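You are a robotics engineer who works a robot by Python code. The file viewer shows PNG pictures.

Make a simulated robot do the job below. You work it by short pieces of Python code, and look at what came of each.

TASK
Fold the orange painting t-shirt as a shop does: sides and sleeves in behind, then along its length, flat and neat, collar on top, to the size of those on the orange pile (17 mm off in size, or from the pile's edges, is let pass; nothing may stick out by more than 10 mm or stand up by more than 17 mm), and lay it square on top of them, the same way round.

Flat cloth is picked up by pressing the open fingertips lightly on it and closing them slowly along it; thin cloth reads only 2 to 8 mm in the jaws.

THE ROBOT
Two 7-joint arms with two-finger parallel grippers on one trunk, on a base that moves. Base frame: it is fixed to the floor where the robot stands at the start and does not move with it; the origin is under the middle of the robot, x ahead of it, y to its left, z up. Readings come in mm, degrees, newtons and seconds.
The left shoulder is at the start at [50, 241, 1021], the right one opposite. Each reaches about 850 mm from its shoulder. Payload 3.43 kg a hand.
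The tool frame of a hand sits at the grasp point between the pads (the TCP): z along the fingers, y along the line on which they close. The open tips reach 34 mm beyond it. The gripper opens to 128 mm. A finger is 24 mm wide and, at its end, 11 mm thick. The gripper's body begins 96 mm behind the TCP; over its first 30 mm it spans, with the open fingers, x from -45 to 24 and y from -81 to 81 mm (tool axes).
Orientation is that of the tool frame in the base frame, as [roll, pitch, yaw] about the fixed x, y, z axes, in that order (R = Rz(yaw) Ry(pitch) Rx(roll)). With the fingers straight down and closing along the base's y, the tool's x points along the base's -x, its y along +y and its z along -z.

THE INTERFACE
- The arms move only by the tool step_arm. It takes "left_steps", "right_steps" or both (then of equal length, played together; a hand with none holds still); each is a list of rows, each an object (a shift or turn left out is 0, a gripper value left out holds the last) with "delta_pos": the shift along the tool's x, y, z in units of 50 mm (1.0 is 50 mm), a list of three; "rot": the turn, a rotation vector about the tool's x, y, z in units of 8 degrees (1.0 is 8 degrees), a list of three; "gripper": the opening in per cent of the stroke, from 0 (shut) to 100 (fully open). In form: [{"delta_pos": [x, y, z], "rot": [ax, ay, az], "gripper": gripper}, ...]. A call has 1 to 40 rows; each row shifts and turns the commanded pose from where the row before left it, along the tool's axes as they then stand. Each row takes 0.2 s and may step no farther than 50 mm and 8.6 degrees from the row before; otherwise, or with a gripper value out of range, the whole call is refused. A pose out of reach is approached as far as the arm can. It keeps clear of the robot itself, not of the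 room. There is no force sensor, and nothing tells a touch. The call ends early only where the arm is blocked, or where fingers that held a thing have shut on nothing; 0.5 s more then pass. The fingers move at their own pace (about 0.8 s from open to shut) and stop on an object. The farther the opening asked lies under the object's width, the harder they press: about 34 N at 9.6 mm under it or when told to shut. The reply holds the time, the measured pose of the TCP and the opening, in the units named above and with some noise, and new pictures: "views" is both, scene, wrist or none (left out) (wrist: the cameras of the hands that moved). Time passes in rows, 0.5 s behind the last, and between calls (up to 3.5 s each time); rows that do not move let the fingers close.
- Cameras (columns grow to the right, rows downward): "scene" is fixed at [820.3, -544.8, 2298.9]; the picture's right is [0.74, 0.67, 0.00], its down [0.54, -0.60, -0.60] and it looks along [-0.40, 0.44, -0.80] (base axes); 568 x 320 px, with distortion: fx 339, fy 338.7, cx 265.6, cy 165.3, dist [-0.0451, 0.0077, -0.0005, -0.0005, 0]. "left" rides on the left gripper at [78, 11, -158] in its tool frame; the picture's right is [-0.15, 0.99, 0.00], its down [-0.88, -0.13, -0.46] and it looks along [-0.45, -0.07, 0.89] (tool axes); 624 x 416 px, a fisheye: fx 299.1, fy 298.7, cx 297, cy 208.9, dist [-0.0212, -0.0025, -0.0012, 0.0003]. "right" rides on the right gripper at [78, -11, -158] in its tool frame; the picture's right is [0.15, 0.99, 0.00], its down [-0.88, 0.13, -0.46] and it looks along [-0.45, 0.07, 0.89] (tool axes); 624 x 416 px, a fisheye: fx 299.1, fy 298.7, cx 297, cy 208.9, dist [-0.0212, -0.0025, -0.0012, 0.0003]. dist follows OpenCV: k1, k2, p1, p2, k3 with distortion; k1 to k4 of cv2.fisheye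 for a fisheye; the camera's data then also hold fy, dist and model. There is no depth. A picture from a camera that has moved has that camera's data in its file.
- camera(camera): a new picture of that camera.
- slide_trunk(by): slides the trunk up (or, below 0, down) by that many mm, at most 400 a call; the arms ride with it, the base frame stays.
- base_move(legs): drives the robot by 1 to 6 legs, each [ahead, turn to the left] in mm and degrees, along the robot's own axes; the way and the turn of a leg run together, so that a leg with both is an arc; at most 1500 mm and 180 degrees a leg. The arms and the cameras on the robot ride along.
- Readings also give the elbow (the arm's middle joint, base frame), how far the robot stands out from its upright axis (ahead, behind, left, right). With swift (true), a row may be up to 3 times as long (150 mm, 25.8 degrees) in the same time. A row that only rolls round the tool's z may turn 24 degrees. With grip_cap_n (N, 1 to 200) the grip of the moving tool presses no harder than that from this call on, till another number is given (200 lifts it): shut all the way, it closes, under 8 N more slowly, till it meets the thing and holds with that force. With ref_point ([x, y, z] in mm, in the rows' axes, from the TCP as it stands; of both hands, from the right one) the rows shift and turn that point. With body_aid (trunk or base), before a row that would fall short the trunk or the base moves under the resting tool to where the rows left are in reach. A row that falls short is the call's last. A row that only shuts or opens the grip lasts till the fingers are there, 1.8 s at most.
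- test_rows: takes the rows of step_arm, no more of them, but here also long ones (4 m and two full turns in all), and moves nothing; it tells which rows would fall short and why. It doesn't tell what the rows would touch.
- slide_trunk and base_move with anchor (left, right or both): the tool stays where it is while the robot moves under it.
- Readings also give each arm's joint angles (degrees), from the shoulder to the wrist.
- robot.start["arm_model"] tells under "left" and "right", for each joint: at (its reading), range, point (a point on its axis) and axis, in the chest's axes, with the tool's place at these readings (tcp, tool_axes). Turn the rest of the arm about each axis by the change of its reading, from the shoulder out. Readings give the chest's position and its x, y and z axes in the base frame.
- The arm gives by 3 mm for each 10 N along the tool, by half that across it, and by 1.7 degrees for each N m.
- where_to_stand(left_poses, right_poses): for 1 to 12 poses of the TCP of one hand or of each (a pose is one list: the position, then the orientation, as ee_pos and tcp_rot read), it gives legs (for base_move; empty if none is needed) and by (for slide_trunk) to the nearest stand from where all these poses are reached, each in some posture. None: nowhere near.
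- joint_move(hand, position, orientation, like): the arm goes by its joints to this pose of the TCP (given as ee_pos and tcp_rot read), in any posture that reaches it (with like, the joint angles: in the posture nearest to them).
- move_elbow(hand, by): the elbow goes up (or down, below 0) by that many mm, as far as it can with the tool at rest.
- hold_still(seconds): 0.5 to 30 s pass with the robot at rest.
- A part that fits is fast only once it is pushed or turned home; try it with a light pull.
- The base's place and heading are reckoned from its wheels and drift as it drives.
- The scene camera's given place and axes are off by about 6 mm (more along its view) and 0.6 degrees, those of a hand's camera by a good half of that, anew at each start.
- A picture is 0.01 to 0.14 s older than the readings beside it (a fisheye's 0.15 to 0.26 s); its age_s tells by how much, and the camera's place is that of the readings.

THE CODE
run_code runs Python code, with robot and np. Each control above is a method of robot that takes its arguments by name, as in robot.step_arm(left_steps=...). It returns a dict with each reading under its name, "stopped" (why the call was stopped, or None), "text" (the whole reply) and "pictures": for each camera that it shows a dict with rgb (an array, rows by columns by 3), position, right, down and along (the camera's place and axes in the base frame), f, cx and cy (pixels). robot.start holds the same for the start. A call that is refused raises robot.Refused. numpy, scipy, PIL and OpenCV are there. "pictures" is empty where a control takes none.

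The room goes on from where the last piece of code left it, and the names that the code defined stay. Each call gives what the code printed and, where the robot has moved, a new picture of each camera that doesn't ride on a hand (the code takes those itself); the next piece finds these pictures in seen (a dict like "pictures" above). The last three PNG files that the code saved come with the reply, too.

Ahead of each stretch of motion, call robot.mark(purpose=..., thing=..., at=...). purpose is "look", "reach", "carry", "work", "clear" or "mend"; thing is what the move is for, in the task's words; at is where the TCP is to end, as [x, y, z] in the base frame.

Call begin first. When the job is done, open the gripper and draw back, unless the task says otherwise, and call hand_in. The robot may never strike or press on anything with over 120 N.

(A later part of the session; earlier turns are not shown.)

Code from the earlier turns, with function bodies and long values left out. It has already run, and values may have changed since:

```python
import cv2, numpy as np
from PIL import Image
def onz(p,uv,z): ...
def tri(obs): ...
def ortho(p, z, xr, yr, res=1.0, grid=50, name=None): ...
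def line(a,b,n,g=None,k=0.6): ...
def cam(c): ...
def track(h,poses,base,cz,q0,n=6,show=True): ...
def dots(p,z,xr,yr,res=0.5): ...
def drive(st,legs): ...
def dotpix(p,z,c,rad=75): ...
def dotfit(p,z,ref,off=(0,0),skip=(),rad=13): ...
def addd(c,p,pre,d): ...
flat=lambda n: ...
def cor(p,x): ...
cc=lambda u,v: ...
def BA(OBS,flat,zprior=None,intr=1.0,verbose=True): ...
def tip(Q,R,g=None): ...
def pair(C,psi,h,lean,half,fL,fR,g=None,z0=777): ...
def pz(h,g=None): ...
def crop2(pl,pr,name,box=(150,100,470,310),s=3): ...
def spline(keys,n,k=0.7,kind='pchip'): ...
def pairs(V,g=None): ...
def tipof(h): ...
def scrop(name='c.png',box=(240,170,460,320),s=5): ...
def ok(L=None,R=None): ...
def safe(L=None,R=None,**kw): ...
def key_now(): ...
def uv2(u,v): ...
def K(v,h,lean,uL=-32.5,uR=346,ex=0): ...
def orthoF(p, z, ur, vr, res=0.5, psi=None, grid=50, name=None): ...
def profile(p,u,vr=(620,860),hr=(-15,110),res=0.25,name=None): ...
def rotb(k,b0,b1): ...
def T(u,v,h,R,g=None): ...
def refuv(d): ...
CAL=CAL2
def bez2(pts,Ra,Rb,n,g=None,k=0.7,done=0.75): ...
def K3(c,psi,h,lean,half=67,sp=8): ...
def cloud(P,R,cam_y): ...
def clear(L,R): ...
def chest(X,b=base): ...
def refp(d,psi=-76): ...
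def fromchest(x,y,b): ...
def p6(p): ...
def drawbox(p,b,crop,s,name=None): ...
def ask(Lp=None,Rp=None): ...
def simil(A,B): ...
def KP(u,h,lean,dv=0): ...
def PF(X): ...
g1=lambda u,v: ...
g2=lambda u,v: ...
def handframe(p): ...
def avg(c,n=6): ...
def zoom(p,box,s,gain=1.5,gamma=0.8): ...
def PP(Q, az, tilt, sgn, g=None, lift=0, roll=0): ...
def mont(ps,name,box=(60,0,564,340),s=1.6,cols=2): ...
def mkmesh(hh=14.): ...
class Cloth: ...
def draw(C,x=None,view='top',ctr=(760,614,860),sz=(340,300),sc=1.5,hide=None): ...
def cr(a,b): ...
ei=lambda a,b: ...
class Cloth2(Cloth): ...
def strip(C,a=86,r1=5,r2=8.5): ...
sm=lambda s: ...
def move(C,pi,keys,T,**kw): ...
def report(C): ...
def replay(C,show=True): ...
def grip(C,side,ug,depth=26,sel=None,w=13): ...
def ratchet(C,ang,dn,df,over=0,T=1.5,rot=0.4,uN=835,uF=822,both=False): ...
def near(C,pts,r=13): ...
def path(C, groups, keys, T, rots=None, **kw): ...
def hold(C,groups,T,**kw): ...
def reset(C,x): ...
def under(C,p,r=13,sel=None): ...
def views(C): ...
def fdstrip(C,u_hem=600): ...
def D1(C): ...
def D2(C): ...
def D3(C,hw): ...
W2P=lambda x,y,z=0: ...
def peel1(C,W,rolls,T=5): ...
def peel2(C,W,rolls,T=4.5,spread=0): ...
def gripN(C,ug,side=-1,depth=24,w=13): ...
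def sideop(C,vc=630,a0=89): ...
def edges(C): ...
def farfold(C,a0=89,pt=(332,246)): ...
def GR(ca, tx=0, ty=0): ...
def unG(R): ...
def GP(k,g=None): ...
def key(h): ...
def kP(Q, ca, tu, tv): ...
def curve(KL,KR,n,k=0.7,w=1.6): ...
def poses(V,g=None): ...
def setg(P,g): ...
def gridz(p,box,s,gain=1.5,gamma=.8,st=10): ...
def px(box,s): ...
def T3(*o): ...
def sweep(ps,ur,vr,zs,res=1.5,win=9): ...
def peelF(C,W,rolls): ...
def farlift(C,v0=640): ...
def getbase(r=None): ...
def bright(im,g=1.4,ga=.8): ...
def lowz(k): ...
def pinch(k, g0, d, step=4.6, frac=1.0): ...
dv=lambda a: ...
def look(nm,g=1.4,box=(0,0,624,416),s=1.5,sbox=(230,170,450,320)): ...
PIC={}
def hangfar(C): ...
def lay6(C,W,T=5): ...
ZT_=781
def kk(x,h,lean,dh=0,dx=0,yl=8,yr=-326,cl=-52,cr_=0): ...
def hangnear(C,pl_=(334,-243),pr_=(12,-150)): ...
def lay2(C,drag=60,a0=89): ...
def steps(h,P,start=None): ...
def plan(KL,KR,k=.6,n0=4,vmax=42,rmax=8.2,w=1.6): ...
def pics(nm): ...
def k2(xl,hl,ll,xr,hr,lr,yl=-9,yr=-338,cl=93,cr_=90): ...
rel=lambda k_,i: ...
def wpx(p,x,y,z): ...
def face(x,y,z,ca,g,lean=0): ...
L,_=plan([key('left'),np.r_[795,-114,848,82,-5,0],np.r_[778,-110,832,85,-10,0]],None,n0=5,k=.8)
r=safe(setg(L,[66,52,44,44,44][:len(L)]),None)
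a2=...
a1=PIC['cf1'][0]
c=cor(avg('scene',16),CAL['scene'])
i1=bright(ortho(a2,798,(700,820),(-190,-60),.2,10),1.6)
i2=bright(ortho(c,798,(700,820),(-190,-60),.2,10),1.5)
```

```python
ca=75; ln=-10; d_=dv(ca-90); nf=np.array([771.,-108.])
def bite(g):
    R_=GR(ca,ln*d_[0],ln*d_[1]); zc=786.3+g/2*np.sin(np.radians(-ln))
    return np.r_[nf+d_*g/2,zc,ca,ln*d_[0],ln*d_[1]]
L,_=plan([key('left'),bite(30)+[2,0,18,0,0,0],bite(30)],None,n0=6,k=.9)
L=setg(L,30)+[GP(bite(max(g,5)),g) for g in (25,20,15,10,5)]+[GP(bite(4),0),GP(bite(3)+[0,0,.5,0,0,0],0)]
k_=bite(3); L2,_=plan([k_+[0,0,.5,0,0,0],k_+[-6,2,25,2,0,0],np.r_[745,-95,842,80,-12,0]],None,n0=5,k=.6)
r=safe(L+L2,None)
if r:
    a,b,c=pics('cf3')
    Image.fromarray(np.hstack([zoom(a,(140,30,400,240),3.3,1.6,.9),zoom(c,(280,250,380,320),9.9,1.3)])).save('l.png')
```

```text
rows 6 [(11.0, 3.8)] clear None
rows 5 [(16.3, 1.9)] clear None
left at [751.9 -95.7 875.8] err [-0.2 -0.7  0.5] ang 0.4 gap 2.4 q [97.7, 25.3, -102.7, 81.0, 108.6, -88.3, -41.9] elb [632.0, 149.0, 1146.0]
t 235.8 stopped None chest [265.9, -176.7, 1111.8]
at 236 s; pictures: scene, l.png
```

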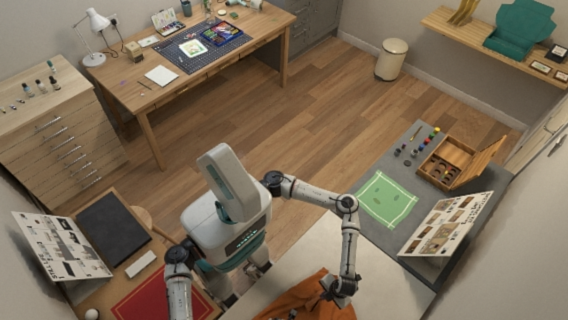

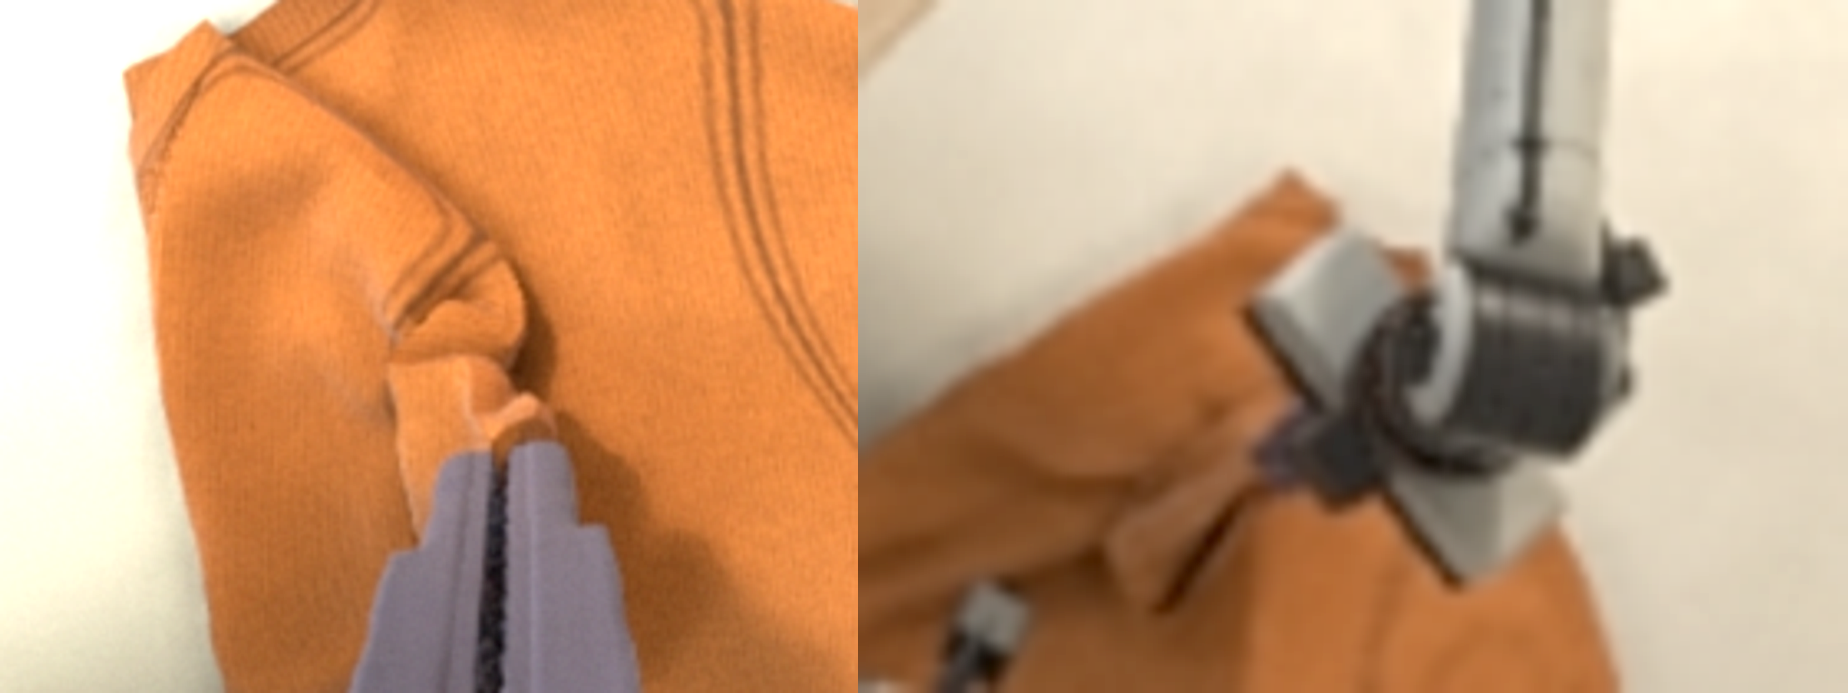

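```python
kL=lambda x,y,h,ca,ln:np.r_[x,y,ZT_+h,ca,ln,0]
L,_=plan([key('left'),kL(722,-86,130,84,-10),kL(682,-74,195,88,-8),kL(630,-67,200,90,-8),kL(578,-65,168,90,-14)],None,n0=12,k=.6)
r=safe(L,None)
if r:
    a,b,c=pics('cf4')
    Image.fromarray(np.hstack([zoom(a,(220,60,480,270),3.3,1.6,.9),zoom(c,(250,235,350,305),9.9,1.3)])).save('l.png')
```

```text
rows 12 [(31.9, 2.2)] clear None
left at [585.5 -65.  982.2] err [-0.7  0.   0.2] ang 0.3 gap 2.4 q [113.6, 41.4, -96.8, 119.0, 123.4, -91.4, -8.3] elb [578.0, 229.0, 1208.0]
t 238.6 stopped None chest [265.9, -176.8, 1111.5]
at 239 s; pictures: scene, l.png
```

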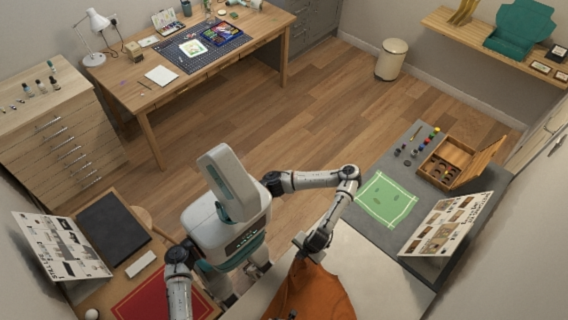

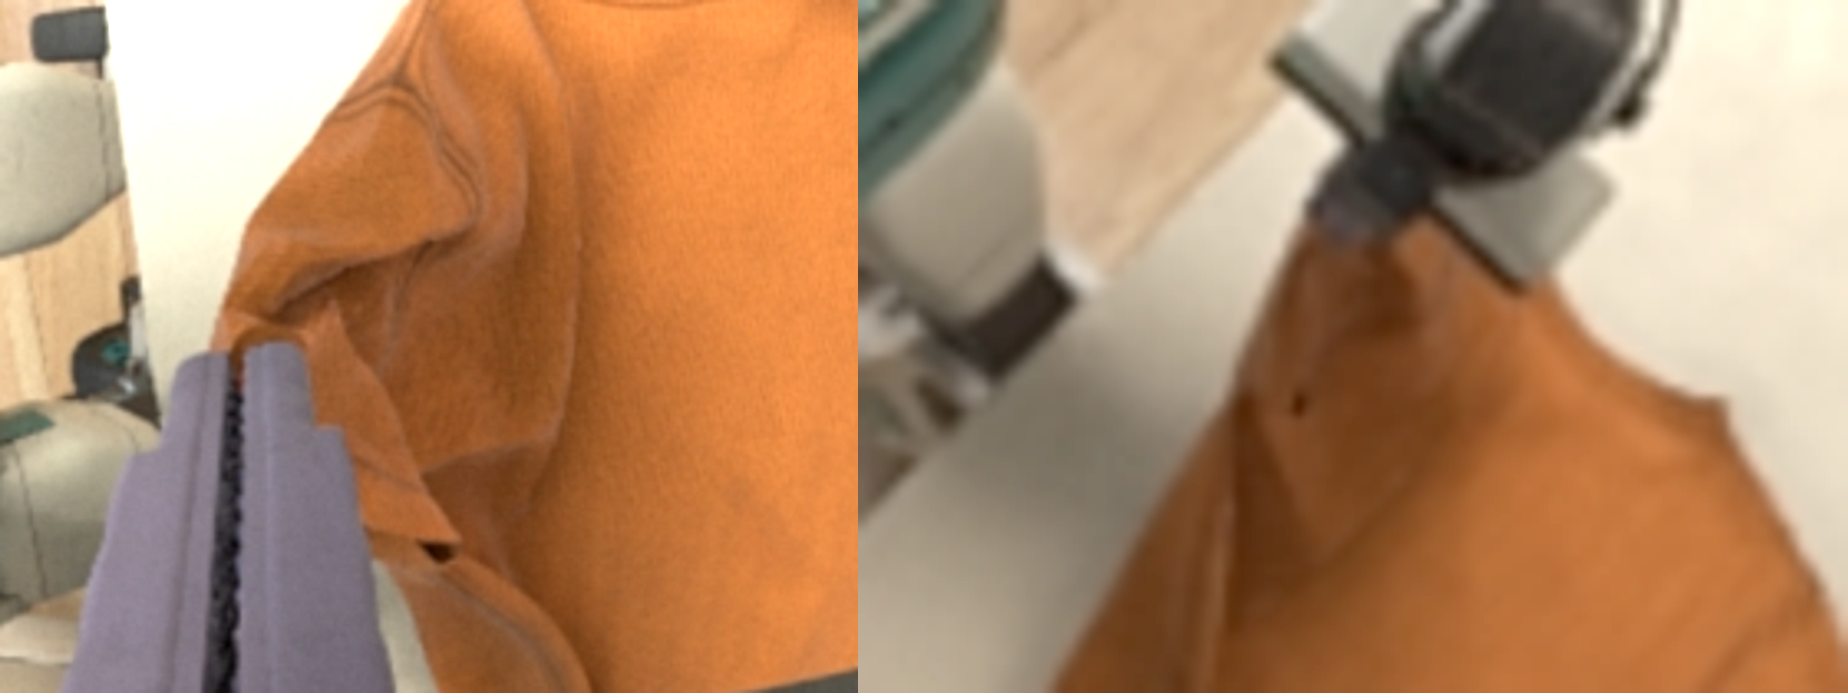

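```python
L,_=plan([key('left'),kL(545,-64,155,90,-19),kL(515,-63,128,90,-23)],None,n0=6,k=.7)
r=safe(L,None)
if r:
    a,b,c=pics('cf5')
    Image.fromarray(np.hstack([bright(ortho(a,786,(480,780),(-270,80),0.5,25),1.45),bright(ortho(c,786,(480,780),(-330,80),0.5,25),1.35)])).save('o.png')
```

```text
rows 6 [(16.3, 2.1)] clear None
left at [528.  -63.4 940.3] err [-0.3 -0.4  0. ] ang 0.0 gap 2.0 q [108.2, 42.6, -100.0, 126.1, 125.3, -86.0, -5.3] elb [583.0, 234.0, 1184.0]
t 240.4 stopped None chest [266.0, -176.8, 1111.4]
at 241 s; pictures: scene, o.png
```

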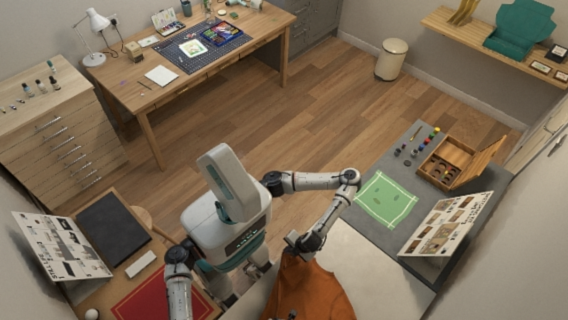

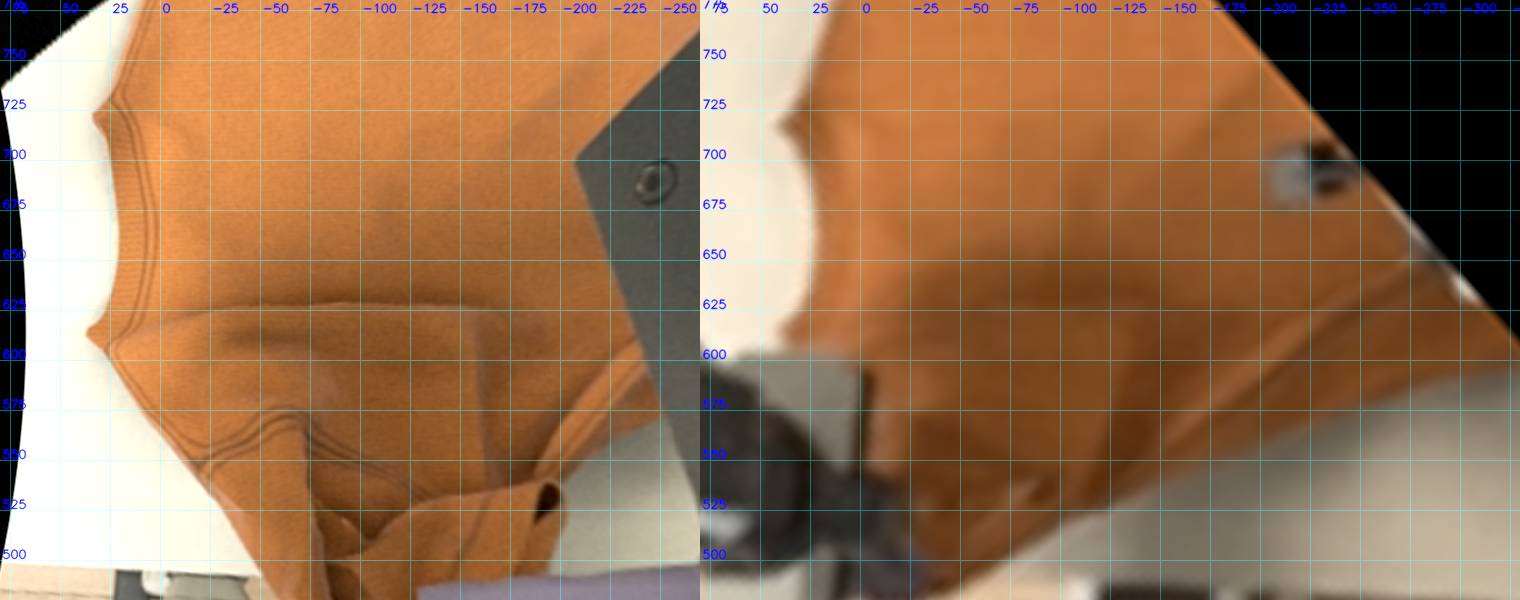

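```python
L,_=plan([key('left'),kL(548,-64,142,90,-22),kL(590,-66,145,90,-24),kL(645,-68,128,90,-28),kL(695,-70,88,89,-32),kL(722,-72,45,88,-34),kL(730,-72,18,88,-35)],None,n0=14,k=.6)
robot.mark(purpose='work',thing='near side and sleeve of the orange t-shirt, folded in',at=[749.,-72.,827.])
r=safe(L,None)
if r:
    a,b,c=pics('cf6')
    Image.fromarray(np.hstack([bright(ortho(a,792,(540,800),(-230,70),0.45,25),1.45),bright(ortho(c,792,(540,800),(-330,70),0.45,25),1.35)])).save('o.png')
```

```text
rows 14 [(27.5, 1.9)] clear None
left at [749.  -72.4 826.6] err [-0.5 -0.4 -0.3] ang 0.1 gap 2.0 q [86.4, 15.2, -103.7, 49.5, 118.7, -104.2, -53.1] elb [644.0, 95.0, 1087.0]
t 243.7 stopped None chest [265.9, -176.8, 1110.8]
at 244 s; pictures: scene, o.png
```

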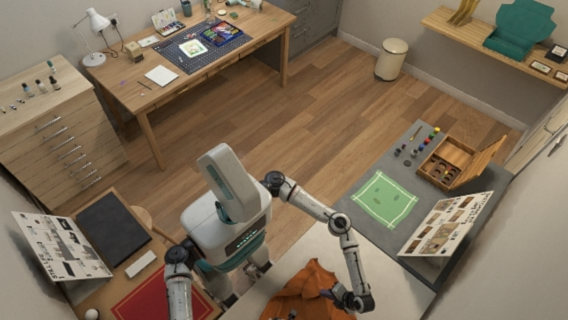

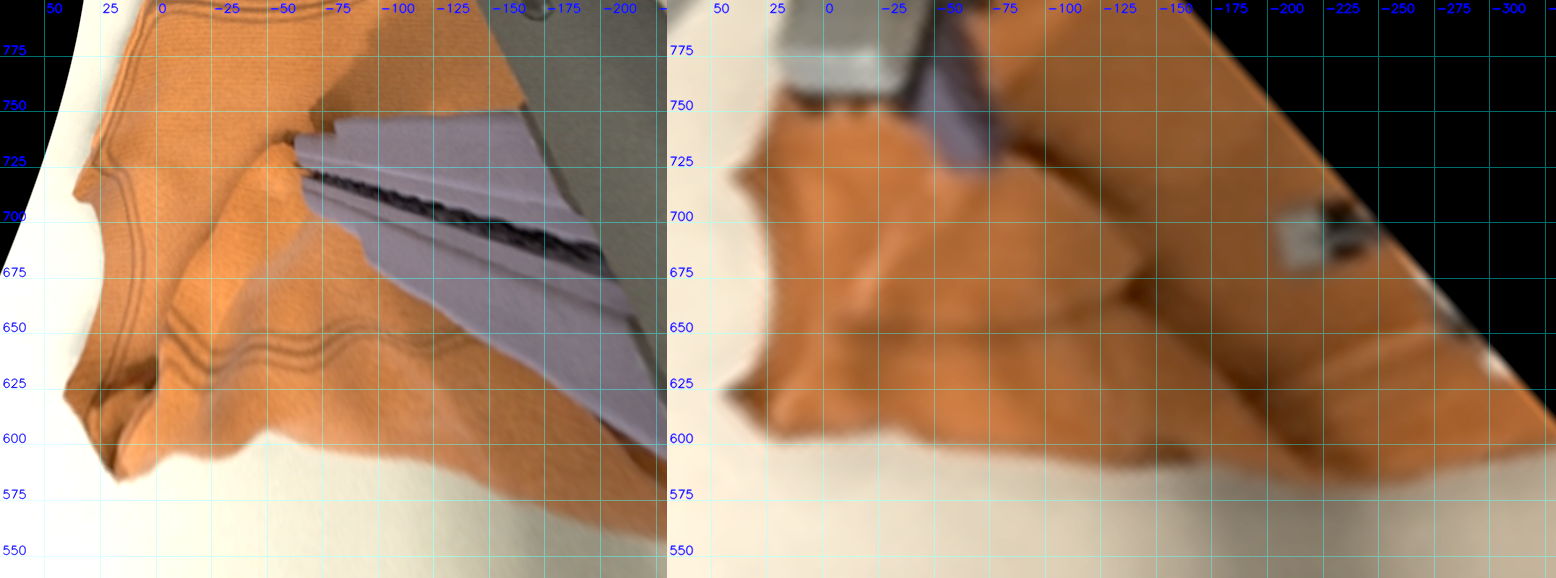

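```python
Image.fromarray(np.hstack([zoom(a,(90,130,300,340),3.2,1.6,.9),zoom(b,(90,0,400,210),3.2,1.7,.9)])).save('l.png')
Image.fromarray(bright(ortho(b,790,(540,720),(-420,-210),0.4,25),1.55)).save('o.png')
```

```text
at 244 s; pictures: l.png, o.png
```

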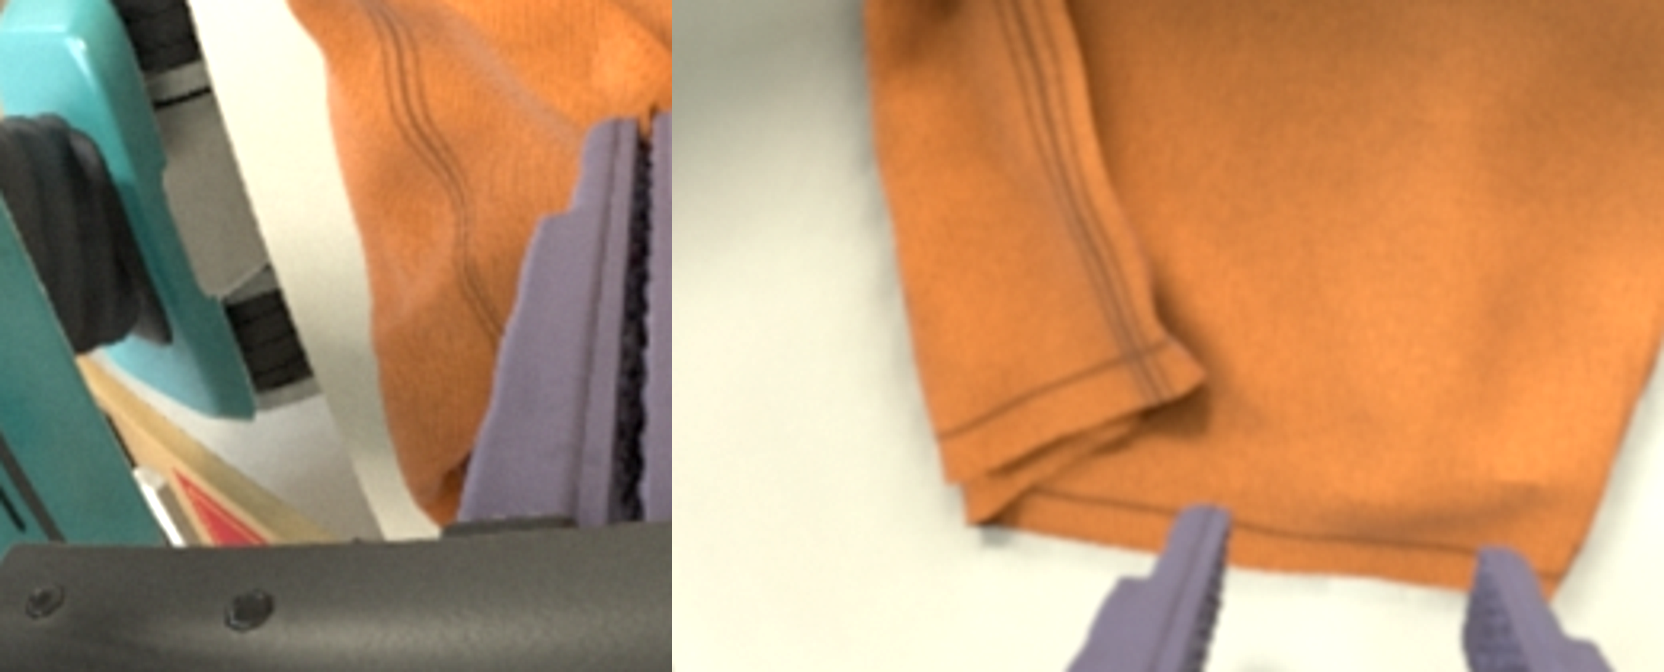

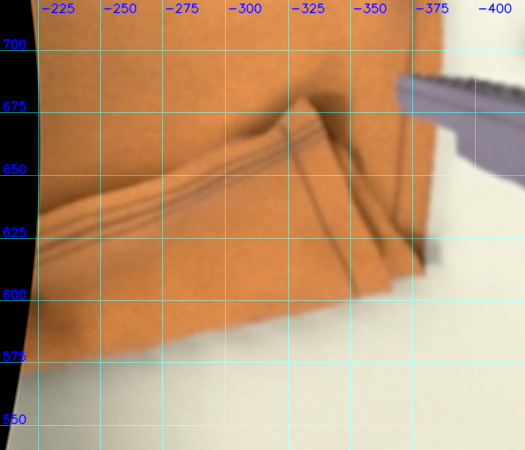

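```python
def edgebite(nf,ca,ln,g0,zf,dirn=-90):
    # the finger on the cloth stays at nf; the other one, on the side ca+dirn, skims in at height zf
    d=dv(ca+dirn); f=lambda g:np.r_[np.array(nf)+d*g/2,zf+g/2*np.sin(np.radians(-ln)),ca,ln*d[0],ln*d[1]]
    gs=list(np.arange(g0-5,4.9,-5)); rows=[GP(f(g),g) for g in gs]+[GP(f(4),0),GP(f(3)+[0,0,.5,0,0,0],0)]
    return f(g0),rows,f(3)+[0,0,.5,0,0,0]
k0_,rows,k1_=edgebite((659,-329),110,-10,35,786.5)
_,R=plan(None,[key('right'),k0_+[3,0,22,-2,0,0],k0_],n0=7,k=.9)
robot.mark(purpose='mend',thing='near hem corner of the orange t-shirt',at=[666.,-327.,820.])
_,R2=plan(None,[k1_,k1_+[-8,-6,20,-3,0,0],np.r_[625,-365,828,98,-14,0]],n0=5,k=.6)
r=safe(None,setg(R,[45,38]+[35]*(len(R)-2))+rows+R2)
if r:
    a,b,c=pics('hf1')
    Image.fromarray(np.hstack([bright(ortho(b,790,(530,760),(-420,-200),0.45,25),1.55),bright(ortho(c,792,(530,760),(-330,70),0.45,25),1.35)])).save('o.png')
```

```text
rows 7 [(18.1, 6.4)] clear None
rows 5 [(16.9, 3.8)] clear None
right at [ 633.8 -366.4  861.6] err [ 0.6 -1.4  0.6] ang 0.3 gap 2.7 q [99.8, 37.6, -106.0, 105.7, -72.6, 85.0, -38.3] elb [533.0, -616.0, 1150.0]
t 248.4 stopped None chest [265.8, -176.9, 1111.1]
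at 249 s; pictures: scene, o.png
```

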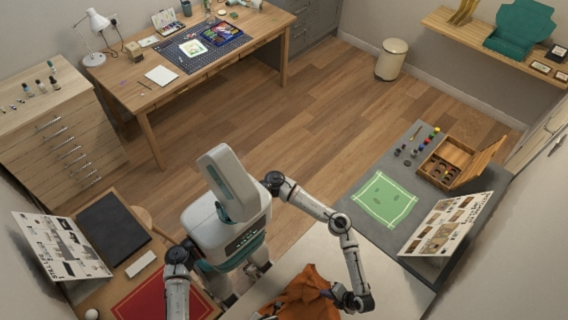

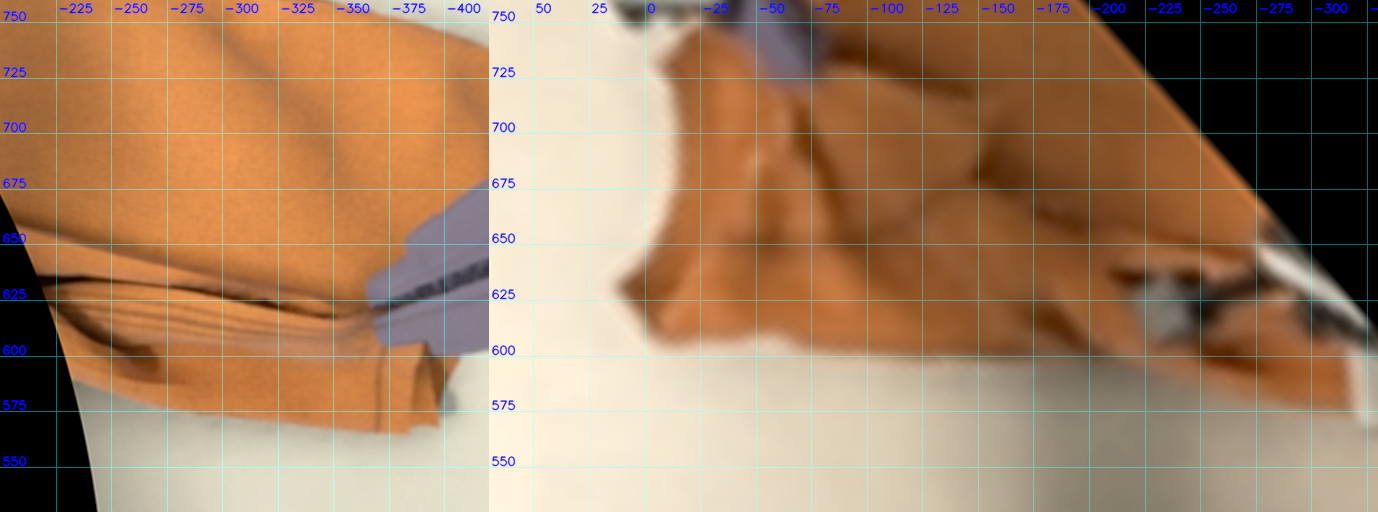

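```python
import inspect, time
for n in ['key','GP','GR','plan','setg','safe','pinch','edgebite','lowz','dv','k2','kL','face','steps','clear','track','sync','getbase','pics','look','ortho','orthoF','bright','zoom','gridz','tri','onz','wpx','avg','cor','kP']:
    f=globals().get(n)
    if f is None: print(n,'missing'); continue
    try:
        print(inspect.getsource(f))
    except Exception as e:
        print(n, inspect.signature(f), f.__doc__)
print(key('left'),key('right'))
```

```text
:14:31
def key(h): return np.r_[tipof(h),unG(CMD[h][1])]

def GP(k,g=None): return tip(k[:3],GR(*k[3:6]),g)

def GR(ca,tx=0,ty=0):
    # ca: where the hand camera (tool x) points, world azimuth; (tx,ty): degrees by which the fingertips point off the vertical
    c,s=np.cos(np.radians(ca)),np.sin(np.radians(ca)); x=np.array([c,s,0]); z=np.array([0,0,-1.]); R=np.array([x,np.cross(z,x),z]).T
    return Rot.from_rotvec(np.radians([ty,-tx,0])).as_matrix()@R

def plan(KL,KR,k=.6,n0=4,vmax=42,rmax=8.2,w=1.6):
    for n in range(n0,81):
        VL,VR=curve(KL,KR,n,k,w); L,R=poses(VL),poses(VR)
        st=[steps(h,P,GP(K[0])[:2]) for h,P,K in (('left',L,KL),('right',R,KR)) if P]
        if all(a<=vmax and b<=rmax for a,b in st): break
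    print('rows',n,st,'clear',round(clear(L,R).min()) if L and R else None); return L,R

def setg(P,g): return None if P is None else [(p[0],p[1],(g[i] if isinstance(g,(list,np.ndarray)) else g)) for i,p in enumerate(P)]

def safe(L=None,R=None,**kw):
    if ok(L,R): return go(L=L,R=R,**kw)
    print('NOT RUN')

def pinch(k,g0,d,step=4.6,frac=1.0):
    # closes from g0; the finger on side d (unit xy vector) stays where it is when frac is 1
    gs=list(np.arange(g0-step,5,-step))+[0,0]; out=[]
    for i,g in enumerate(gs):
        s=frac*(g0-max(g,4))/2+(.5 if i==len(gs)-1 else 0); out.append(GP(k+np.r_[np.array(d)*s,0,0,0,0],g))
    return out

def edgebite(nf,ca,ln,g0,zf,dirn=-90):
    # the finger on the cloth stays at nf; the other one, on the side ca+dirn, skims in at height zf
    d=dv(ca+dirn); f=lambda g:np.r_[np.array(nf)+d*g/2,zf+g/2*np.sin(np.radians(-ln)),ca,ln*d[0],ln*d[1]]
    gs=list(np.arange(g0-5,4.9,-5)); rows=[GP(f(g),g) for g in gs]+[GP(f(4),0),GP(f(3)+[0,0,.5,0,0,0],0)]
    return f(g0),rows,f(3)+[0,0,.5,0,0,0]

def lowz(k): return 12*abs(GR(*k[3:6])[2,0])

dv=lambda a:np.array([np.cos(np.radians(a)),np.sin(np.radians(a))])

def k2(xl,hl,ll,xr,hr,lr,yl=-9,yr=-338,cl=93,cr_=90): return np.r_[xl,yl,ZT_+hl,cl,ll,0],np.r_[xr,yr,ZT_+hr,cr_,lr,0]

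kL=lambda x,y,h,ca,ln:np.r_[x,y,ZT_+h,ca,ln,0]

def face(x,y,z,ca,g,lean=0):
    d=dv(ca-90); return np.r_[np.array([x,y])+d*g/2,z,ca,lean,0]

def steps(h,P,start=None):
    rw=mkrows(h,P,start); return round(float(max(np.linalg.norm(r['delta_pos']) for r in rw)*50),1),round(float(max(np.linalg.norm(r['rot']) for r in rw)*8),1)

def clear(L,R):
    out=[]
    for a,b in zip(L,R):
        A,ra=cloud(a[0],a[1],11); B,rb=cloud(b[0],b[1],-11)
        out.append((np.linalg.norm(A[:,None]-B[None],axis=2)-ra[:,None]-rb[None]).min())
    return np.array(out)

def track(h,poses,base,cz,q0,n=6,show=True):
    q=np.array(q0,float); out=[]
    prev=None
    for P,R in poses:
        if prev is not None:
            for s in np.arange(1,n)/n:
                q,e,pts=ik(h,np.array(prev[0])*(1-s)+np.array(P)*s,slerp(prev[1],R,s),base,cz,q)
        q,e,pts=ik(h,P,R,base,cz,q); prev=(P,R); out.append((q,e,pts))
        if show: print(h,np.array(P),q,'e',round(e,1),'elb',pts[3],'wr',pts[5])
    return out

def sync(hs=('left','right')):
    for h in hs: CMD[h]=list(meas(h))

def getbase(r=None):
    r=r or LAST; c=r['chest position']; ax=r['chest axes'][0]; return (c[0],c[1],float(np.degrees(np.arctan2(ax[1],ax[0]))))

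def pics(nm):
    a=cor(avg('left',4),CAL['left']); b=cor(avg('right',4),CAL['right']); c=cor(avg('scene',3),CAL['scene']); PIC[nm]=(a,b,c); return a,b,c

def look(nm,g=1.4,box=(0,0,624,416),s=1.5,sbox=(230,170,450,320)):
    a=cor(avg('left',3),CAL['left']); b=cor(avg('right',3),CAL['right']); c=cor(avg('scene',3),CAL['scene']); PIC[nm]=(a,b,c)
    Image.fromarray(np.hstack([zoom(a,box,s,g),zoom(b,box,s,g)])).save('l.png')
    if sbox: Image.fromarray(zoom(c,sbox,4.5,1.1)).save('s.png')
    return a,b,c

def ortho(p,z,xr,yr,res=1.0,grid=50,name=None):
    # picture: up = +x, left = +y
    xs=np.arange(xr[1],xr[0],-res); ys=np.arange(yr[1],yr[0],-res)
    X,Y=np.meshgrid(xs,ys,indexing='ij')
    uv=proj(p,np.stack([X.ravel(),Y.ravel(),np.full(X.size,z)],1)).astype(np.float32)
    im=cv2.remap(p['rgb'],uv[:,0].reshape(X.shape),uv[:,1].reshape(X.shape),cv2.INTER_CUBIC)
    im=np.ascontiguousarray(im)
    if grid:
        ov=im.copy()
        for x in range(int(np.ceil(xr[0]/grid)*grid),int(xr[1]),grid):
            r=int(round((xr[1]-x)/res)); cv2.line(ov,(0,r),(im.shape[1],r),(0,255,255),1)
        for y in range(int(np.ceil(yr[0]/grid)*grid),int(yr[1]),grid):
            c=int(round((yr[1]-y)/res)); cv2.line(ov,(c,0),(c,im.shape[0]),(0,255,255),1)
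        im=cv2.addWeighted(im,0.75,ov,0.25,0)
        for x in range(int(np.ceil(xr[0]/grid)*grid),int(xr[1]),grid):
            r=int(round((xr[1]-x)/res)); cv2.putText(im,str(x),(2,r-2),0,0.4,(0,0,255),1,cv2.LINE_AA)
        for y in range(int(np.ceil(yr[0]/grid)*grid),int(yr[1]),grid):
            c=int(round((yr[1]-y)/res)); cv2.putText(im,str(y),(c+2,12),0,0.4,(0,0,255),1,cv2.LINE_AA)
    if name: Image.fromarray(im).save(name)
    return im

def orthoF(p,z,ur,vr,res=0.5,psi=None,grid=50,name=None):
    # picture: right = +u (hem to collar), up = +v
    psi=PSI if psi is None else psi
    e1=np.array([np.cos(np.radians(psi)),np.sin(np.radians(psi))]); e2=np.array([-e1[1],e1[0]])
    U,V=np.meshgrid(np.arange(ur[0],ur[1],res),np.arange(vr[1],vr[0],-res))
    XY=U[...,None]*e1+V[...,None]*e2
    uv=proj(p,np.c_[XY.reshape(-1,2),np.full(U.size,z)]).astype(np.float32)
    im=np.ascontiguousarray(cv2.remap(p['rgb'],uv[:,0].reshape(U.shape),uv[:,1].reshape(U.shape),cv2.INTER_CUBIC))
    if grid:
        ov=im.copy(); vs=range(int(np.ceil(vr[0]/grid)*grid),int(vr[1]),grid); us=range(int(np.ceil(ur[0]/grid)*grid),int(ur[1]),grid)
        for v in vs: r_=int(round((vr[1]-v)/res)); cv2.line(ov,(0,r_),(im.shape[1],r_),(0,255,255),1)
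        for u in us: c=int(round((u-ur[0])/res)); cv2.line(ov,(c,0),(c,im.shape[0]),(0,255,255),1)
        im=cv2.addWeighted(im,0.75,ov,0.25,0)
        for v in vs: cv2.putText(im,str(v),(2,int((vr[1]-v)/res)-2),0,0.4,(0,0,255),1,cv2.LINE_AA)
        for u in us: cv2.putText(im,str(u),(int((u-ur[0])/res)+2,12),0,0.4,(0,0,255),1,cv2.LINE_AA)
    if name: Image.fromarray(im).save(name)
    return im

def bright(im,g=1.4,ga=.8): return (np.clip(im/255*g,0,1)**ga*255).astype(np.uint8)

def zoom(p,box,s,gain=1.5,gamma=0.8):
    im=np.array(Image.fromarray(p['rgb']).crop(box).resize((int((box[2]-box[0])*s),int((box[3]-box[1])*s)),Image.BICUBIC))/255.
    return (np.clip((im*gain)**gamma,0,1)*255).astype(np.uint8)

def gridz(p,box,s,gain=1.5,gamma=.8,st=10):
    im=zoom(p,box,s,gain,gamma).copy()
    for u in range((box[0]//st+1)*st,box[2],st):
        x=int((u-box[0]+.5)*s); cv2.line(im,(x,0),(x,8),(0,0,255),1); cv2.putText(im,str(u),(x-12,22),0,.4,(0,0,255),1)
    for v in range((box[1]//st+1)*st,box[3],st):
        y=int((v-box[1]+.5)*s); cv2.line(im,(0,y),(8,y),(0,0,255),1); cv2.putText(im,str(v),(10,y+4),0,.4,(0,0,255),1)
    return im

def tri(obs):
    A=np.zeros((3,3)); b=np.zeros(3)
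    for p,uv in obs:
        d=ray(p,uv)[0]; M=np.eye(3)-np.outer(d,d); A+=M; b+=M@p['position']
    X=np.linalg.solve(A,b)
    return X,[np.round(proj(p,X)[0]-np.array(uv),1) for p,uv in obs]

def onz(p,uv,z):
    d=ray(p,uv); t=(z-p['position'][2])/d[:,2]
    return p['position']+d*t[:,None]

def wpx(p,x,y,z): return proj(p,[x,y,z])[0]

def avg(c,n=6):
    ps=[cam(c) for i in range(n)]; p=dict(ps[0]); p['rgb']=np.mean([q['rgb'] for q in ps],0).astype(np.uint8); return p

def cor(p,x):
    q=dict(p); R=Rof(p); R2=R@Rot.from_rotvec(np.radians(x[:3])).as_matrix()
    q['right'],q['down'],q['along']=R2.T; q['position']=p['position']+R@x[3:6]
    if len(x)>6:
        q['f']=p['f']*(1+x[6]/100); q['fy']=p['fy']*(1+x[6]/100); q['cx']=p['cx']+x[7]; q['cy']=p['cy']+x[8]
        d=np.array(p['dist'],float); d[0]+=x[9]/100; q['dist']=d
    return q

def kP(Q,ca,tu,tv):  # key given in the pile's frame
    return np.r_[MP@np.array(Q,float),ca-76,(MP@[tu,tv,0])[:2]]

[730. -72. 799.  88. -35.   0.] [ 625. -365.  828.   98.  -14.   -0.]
at 249 s; pictures: none, as the robot has not moved
```

```python
a,b,c=pics('n0')
Image.fromarray(np.hstack([zoom(a,(0,0,624,416),1.5,1.4),zoom(b,(0,0,624,416),1.5,1.4)])).save('l.png')
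Image.fromarray(zoom(c,(230,170,450,320),5,1.1)).save('s.png')
Image.fromarray(np.hstack([bright(ortho(a,783,(480,980),(-470,80),.8)),bright(ortho(b,783,(480,980),(-470,80),.8))])).save('o.png')
```

```text
at 249 s; pictures: l.png, s.png, o.png
```

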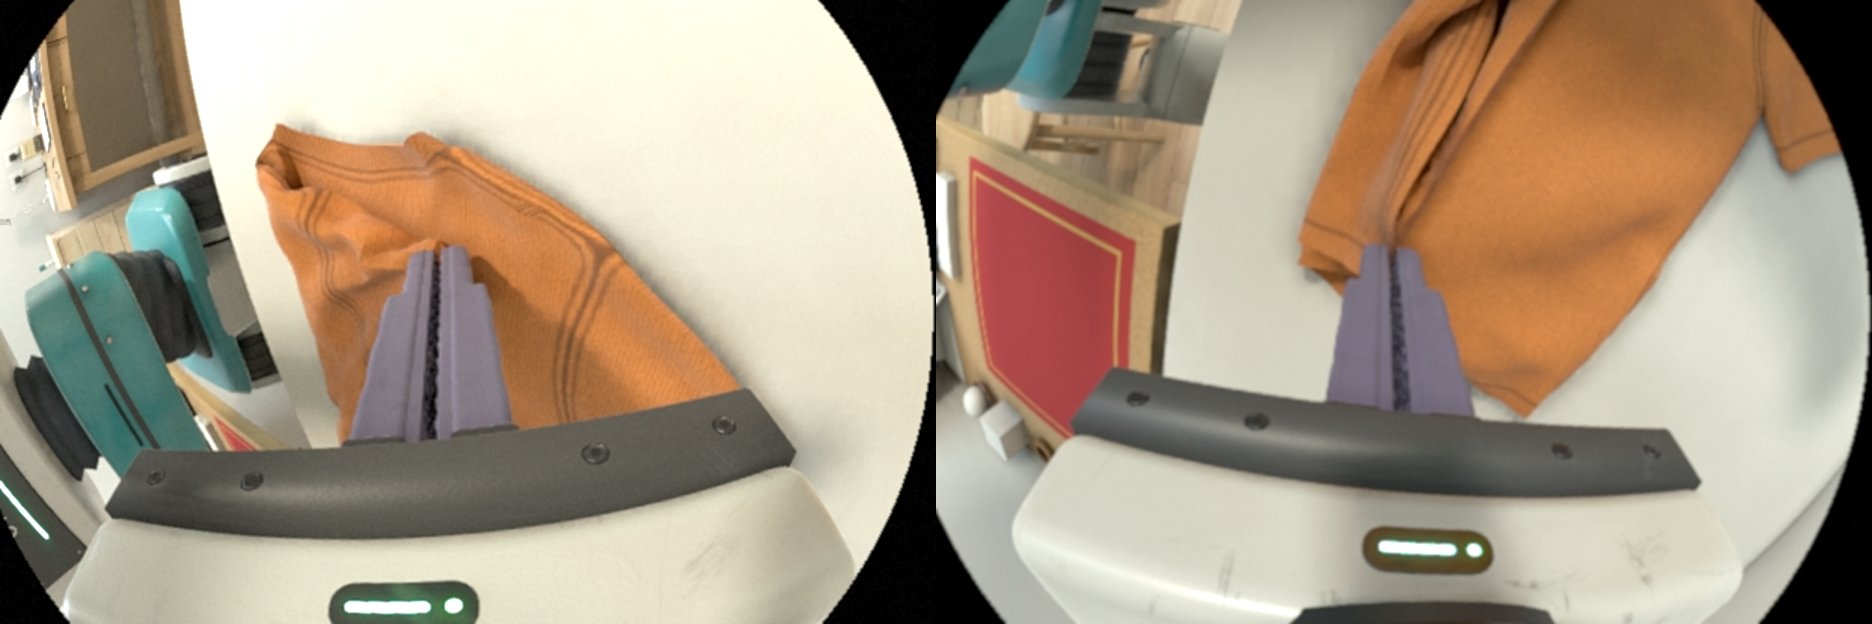

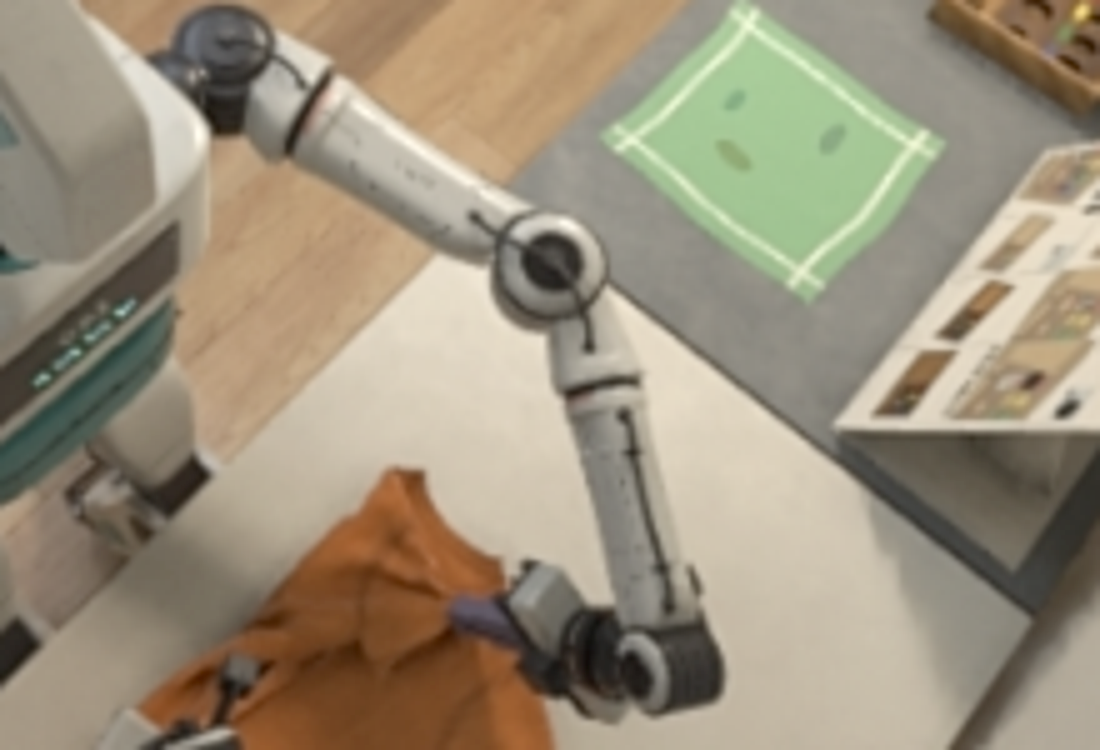

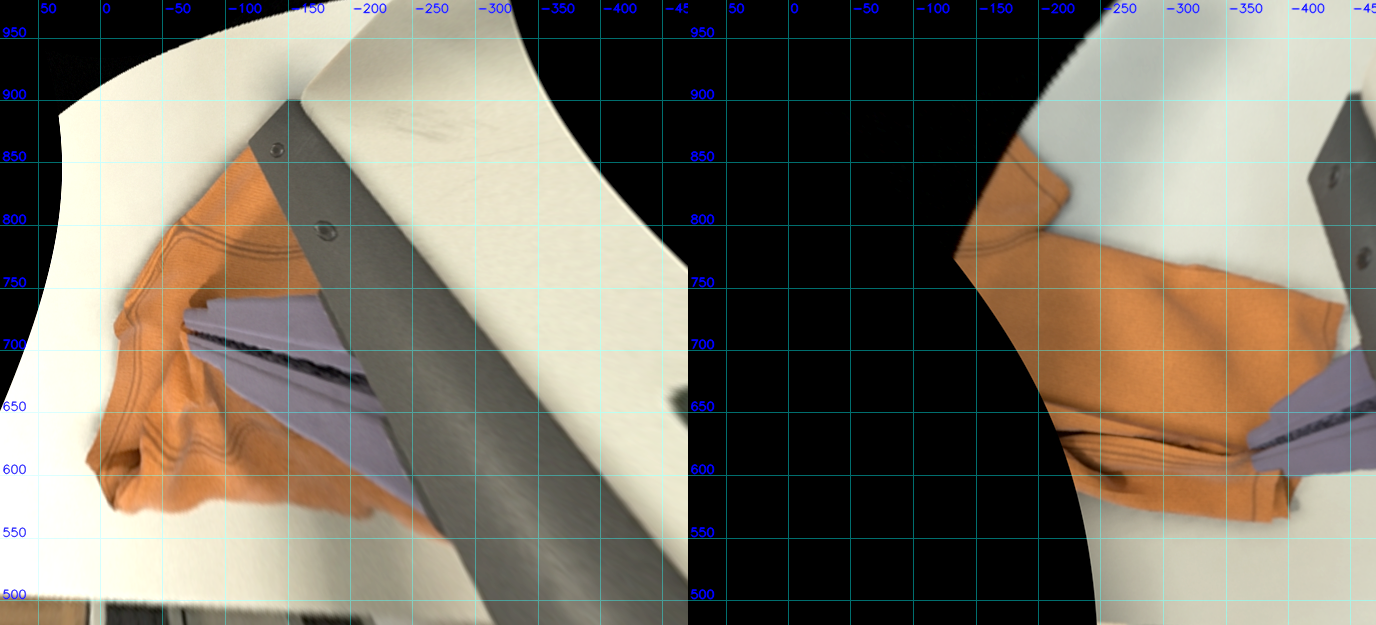

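```python
Image.fromarray(zoom(b,(200,0,560,300),3.2,1.5)).save('l.png')
Image.fromarray(zoom(a,(140,60,520,310),3.2,1.3)).save('s.png')
Image.fromarray(bright(ortho(c,790,(480,980),(-470,80),.6),1.2)).save('o.png')
```

```text
at 249 s; pictures: l.png, s.png, o.png
```

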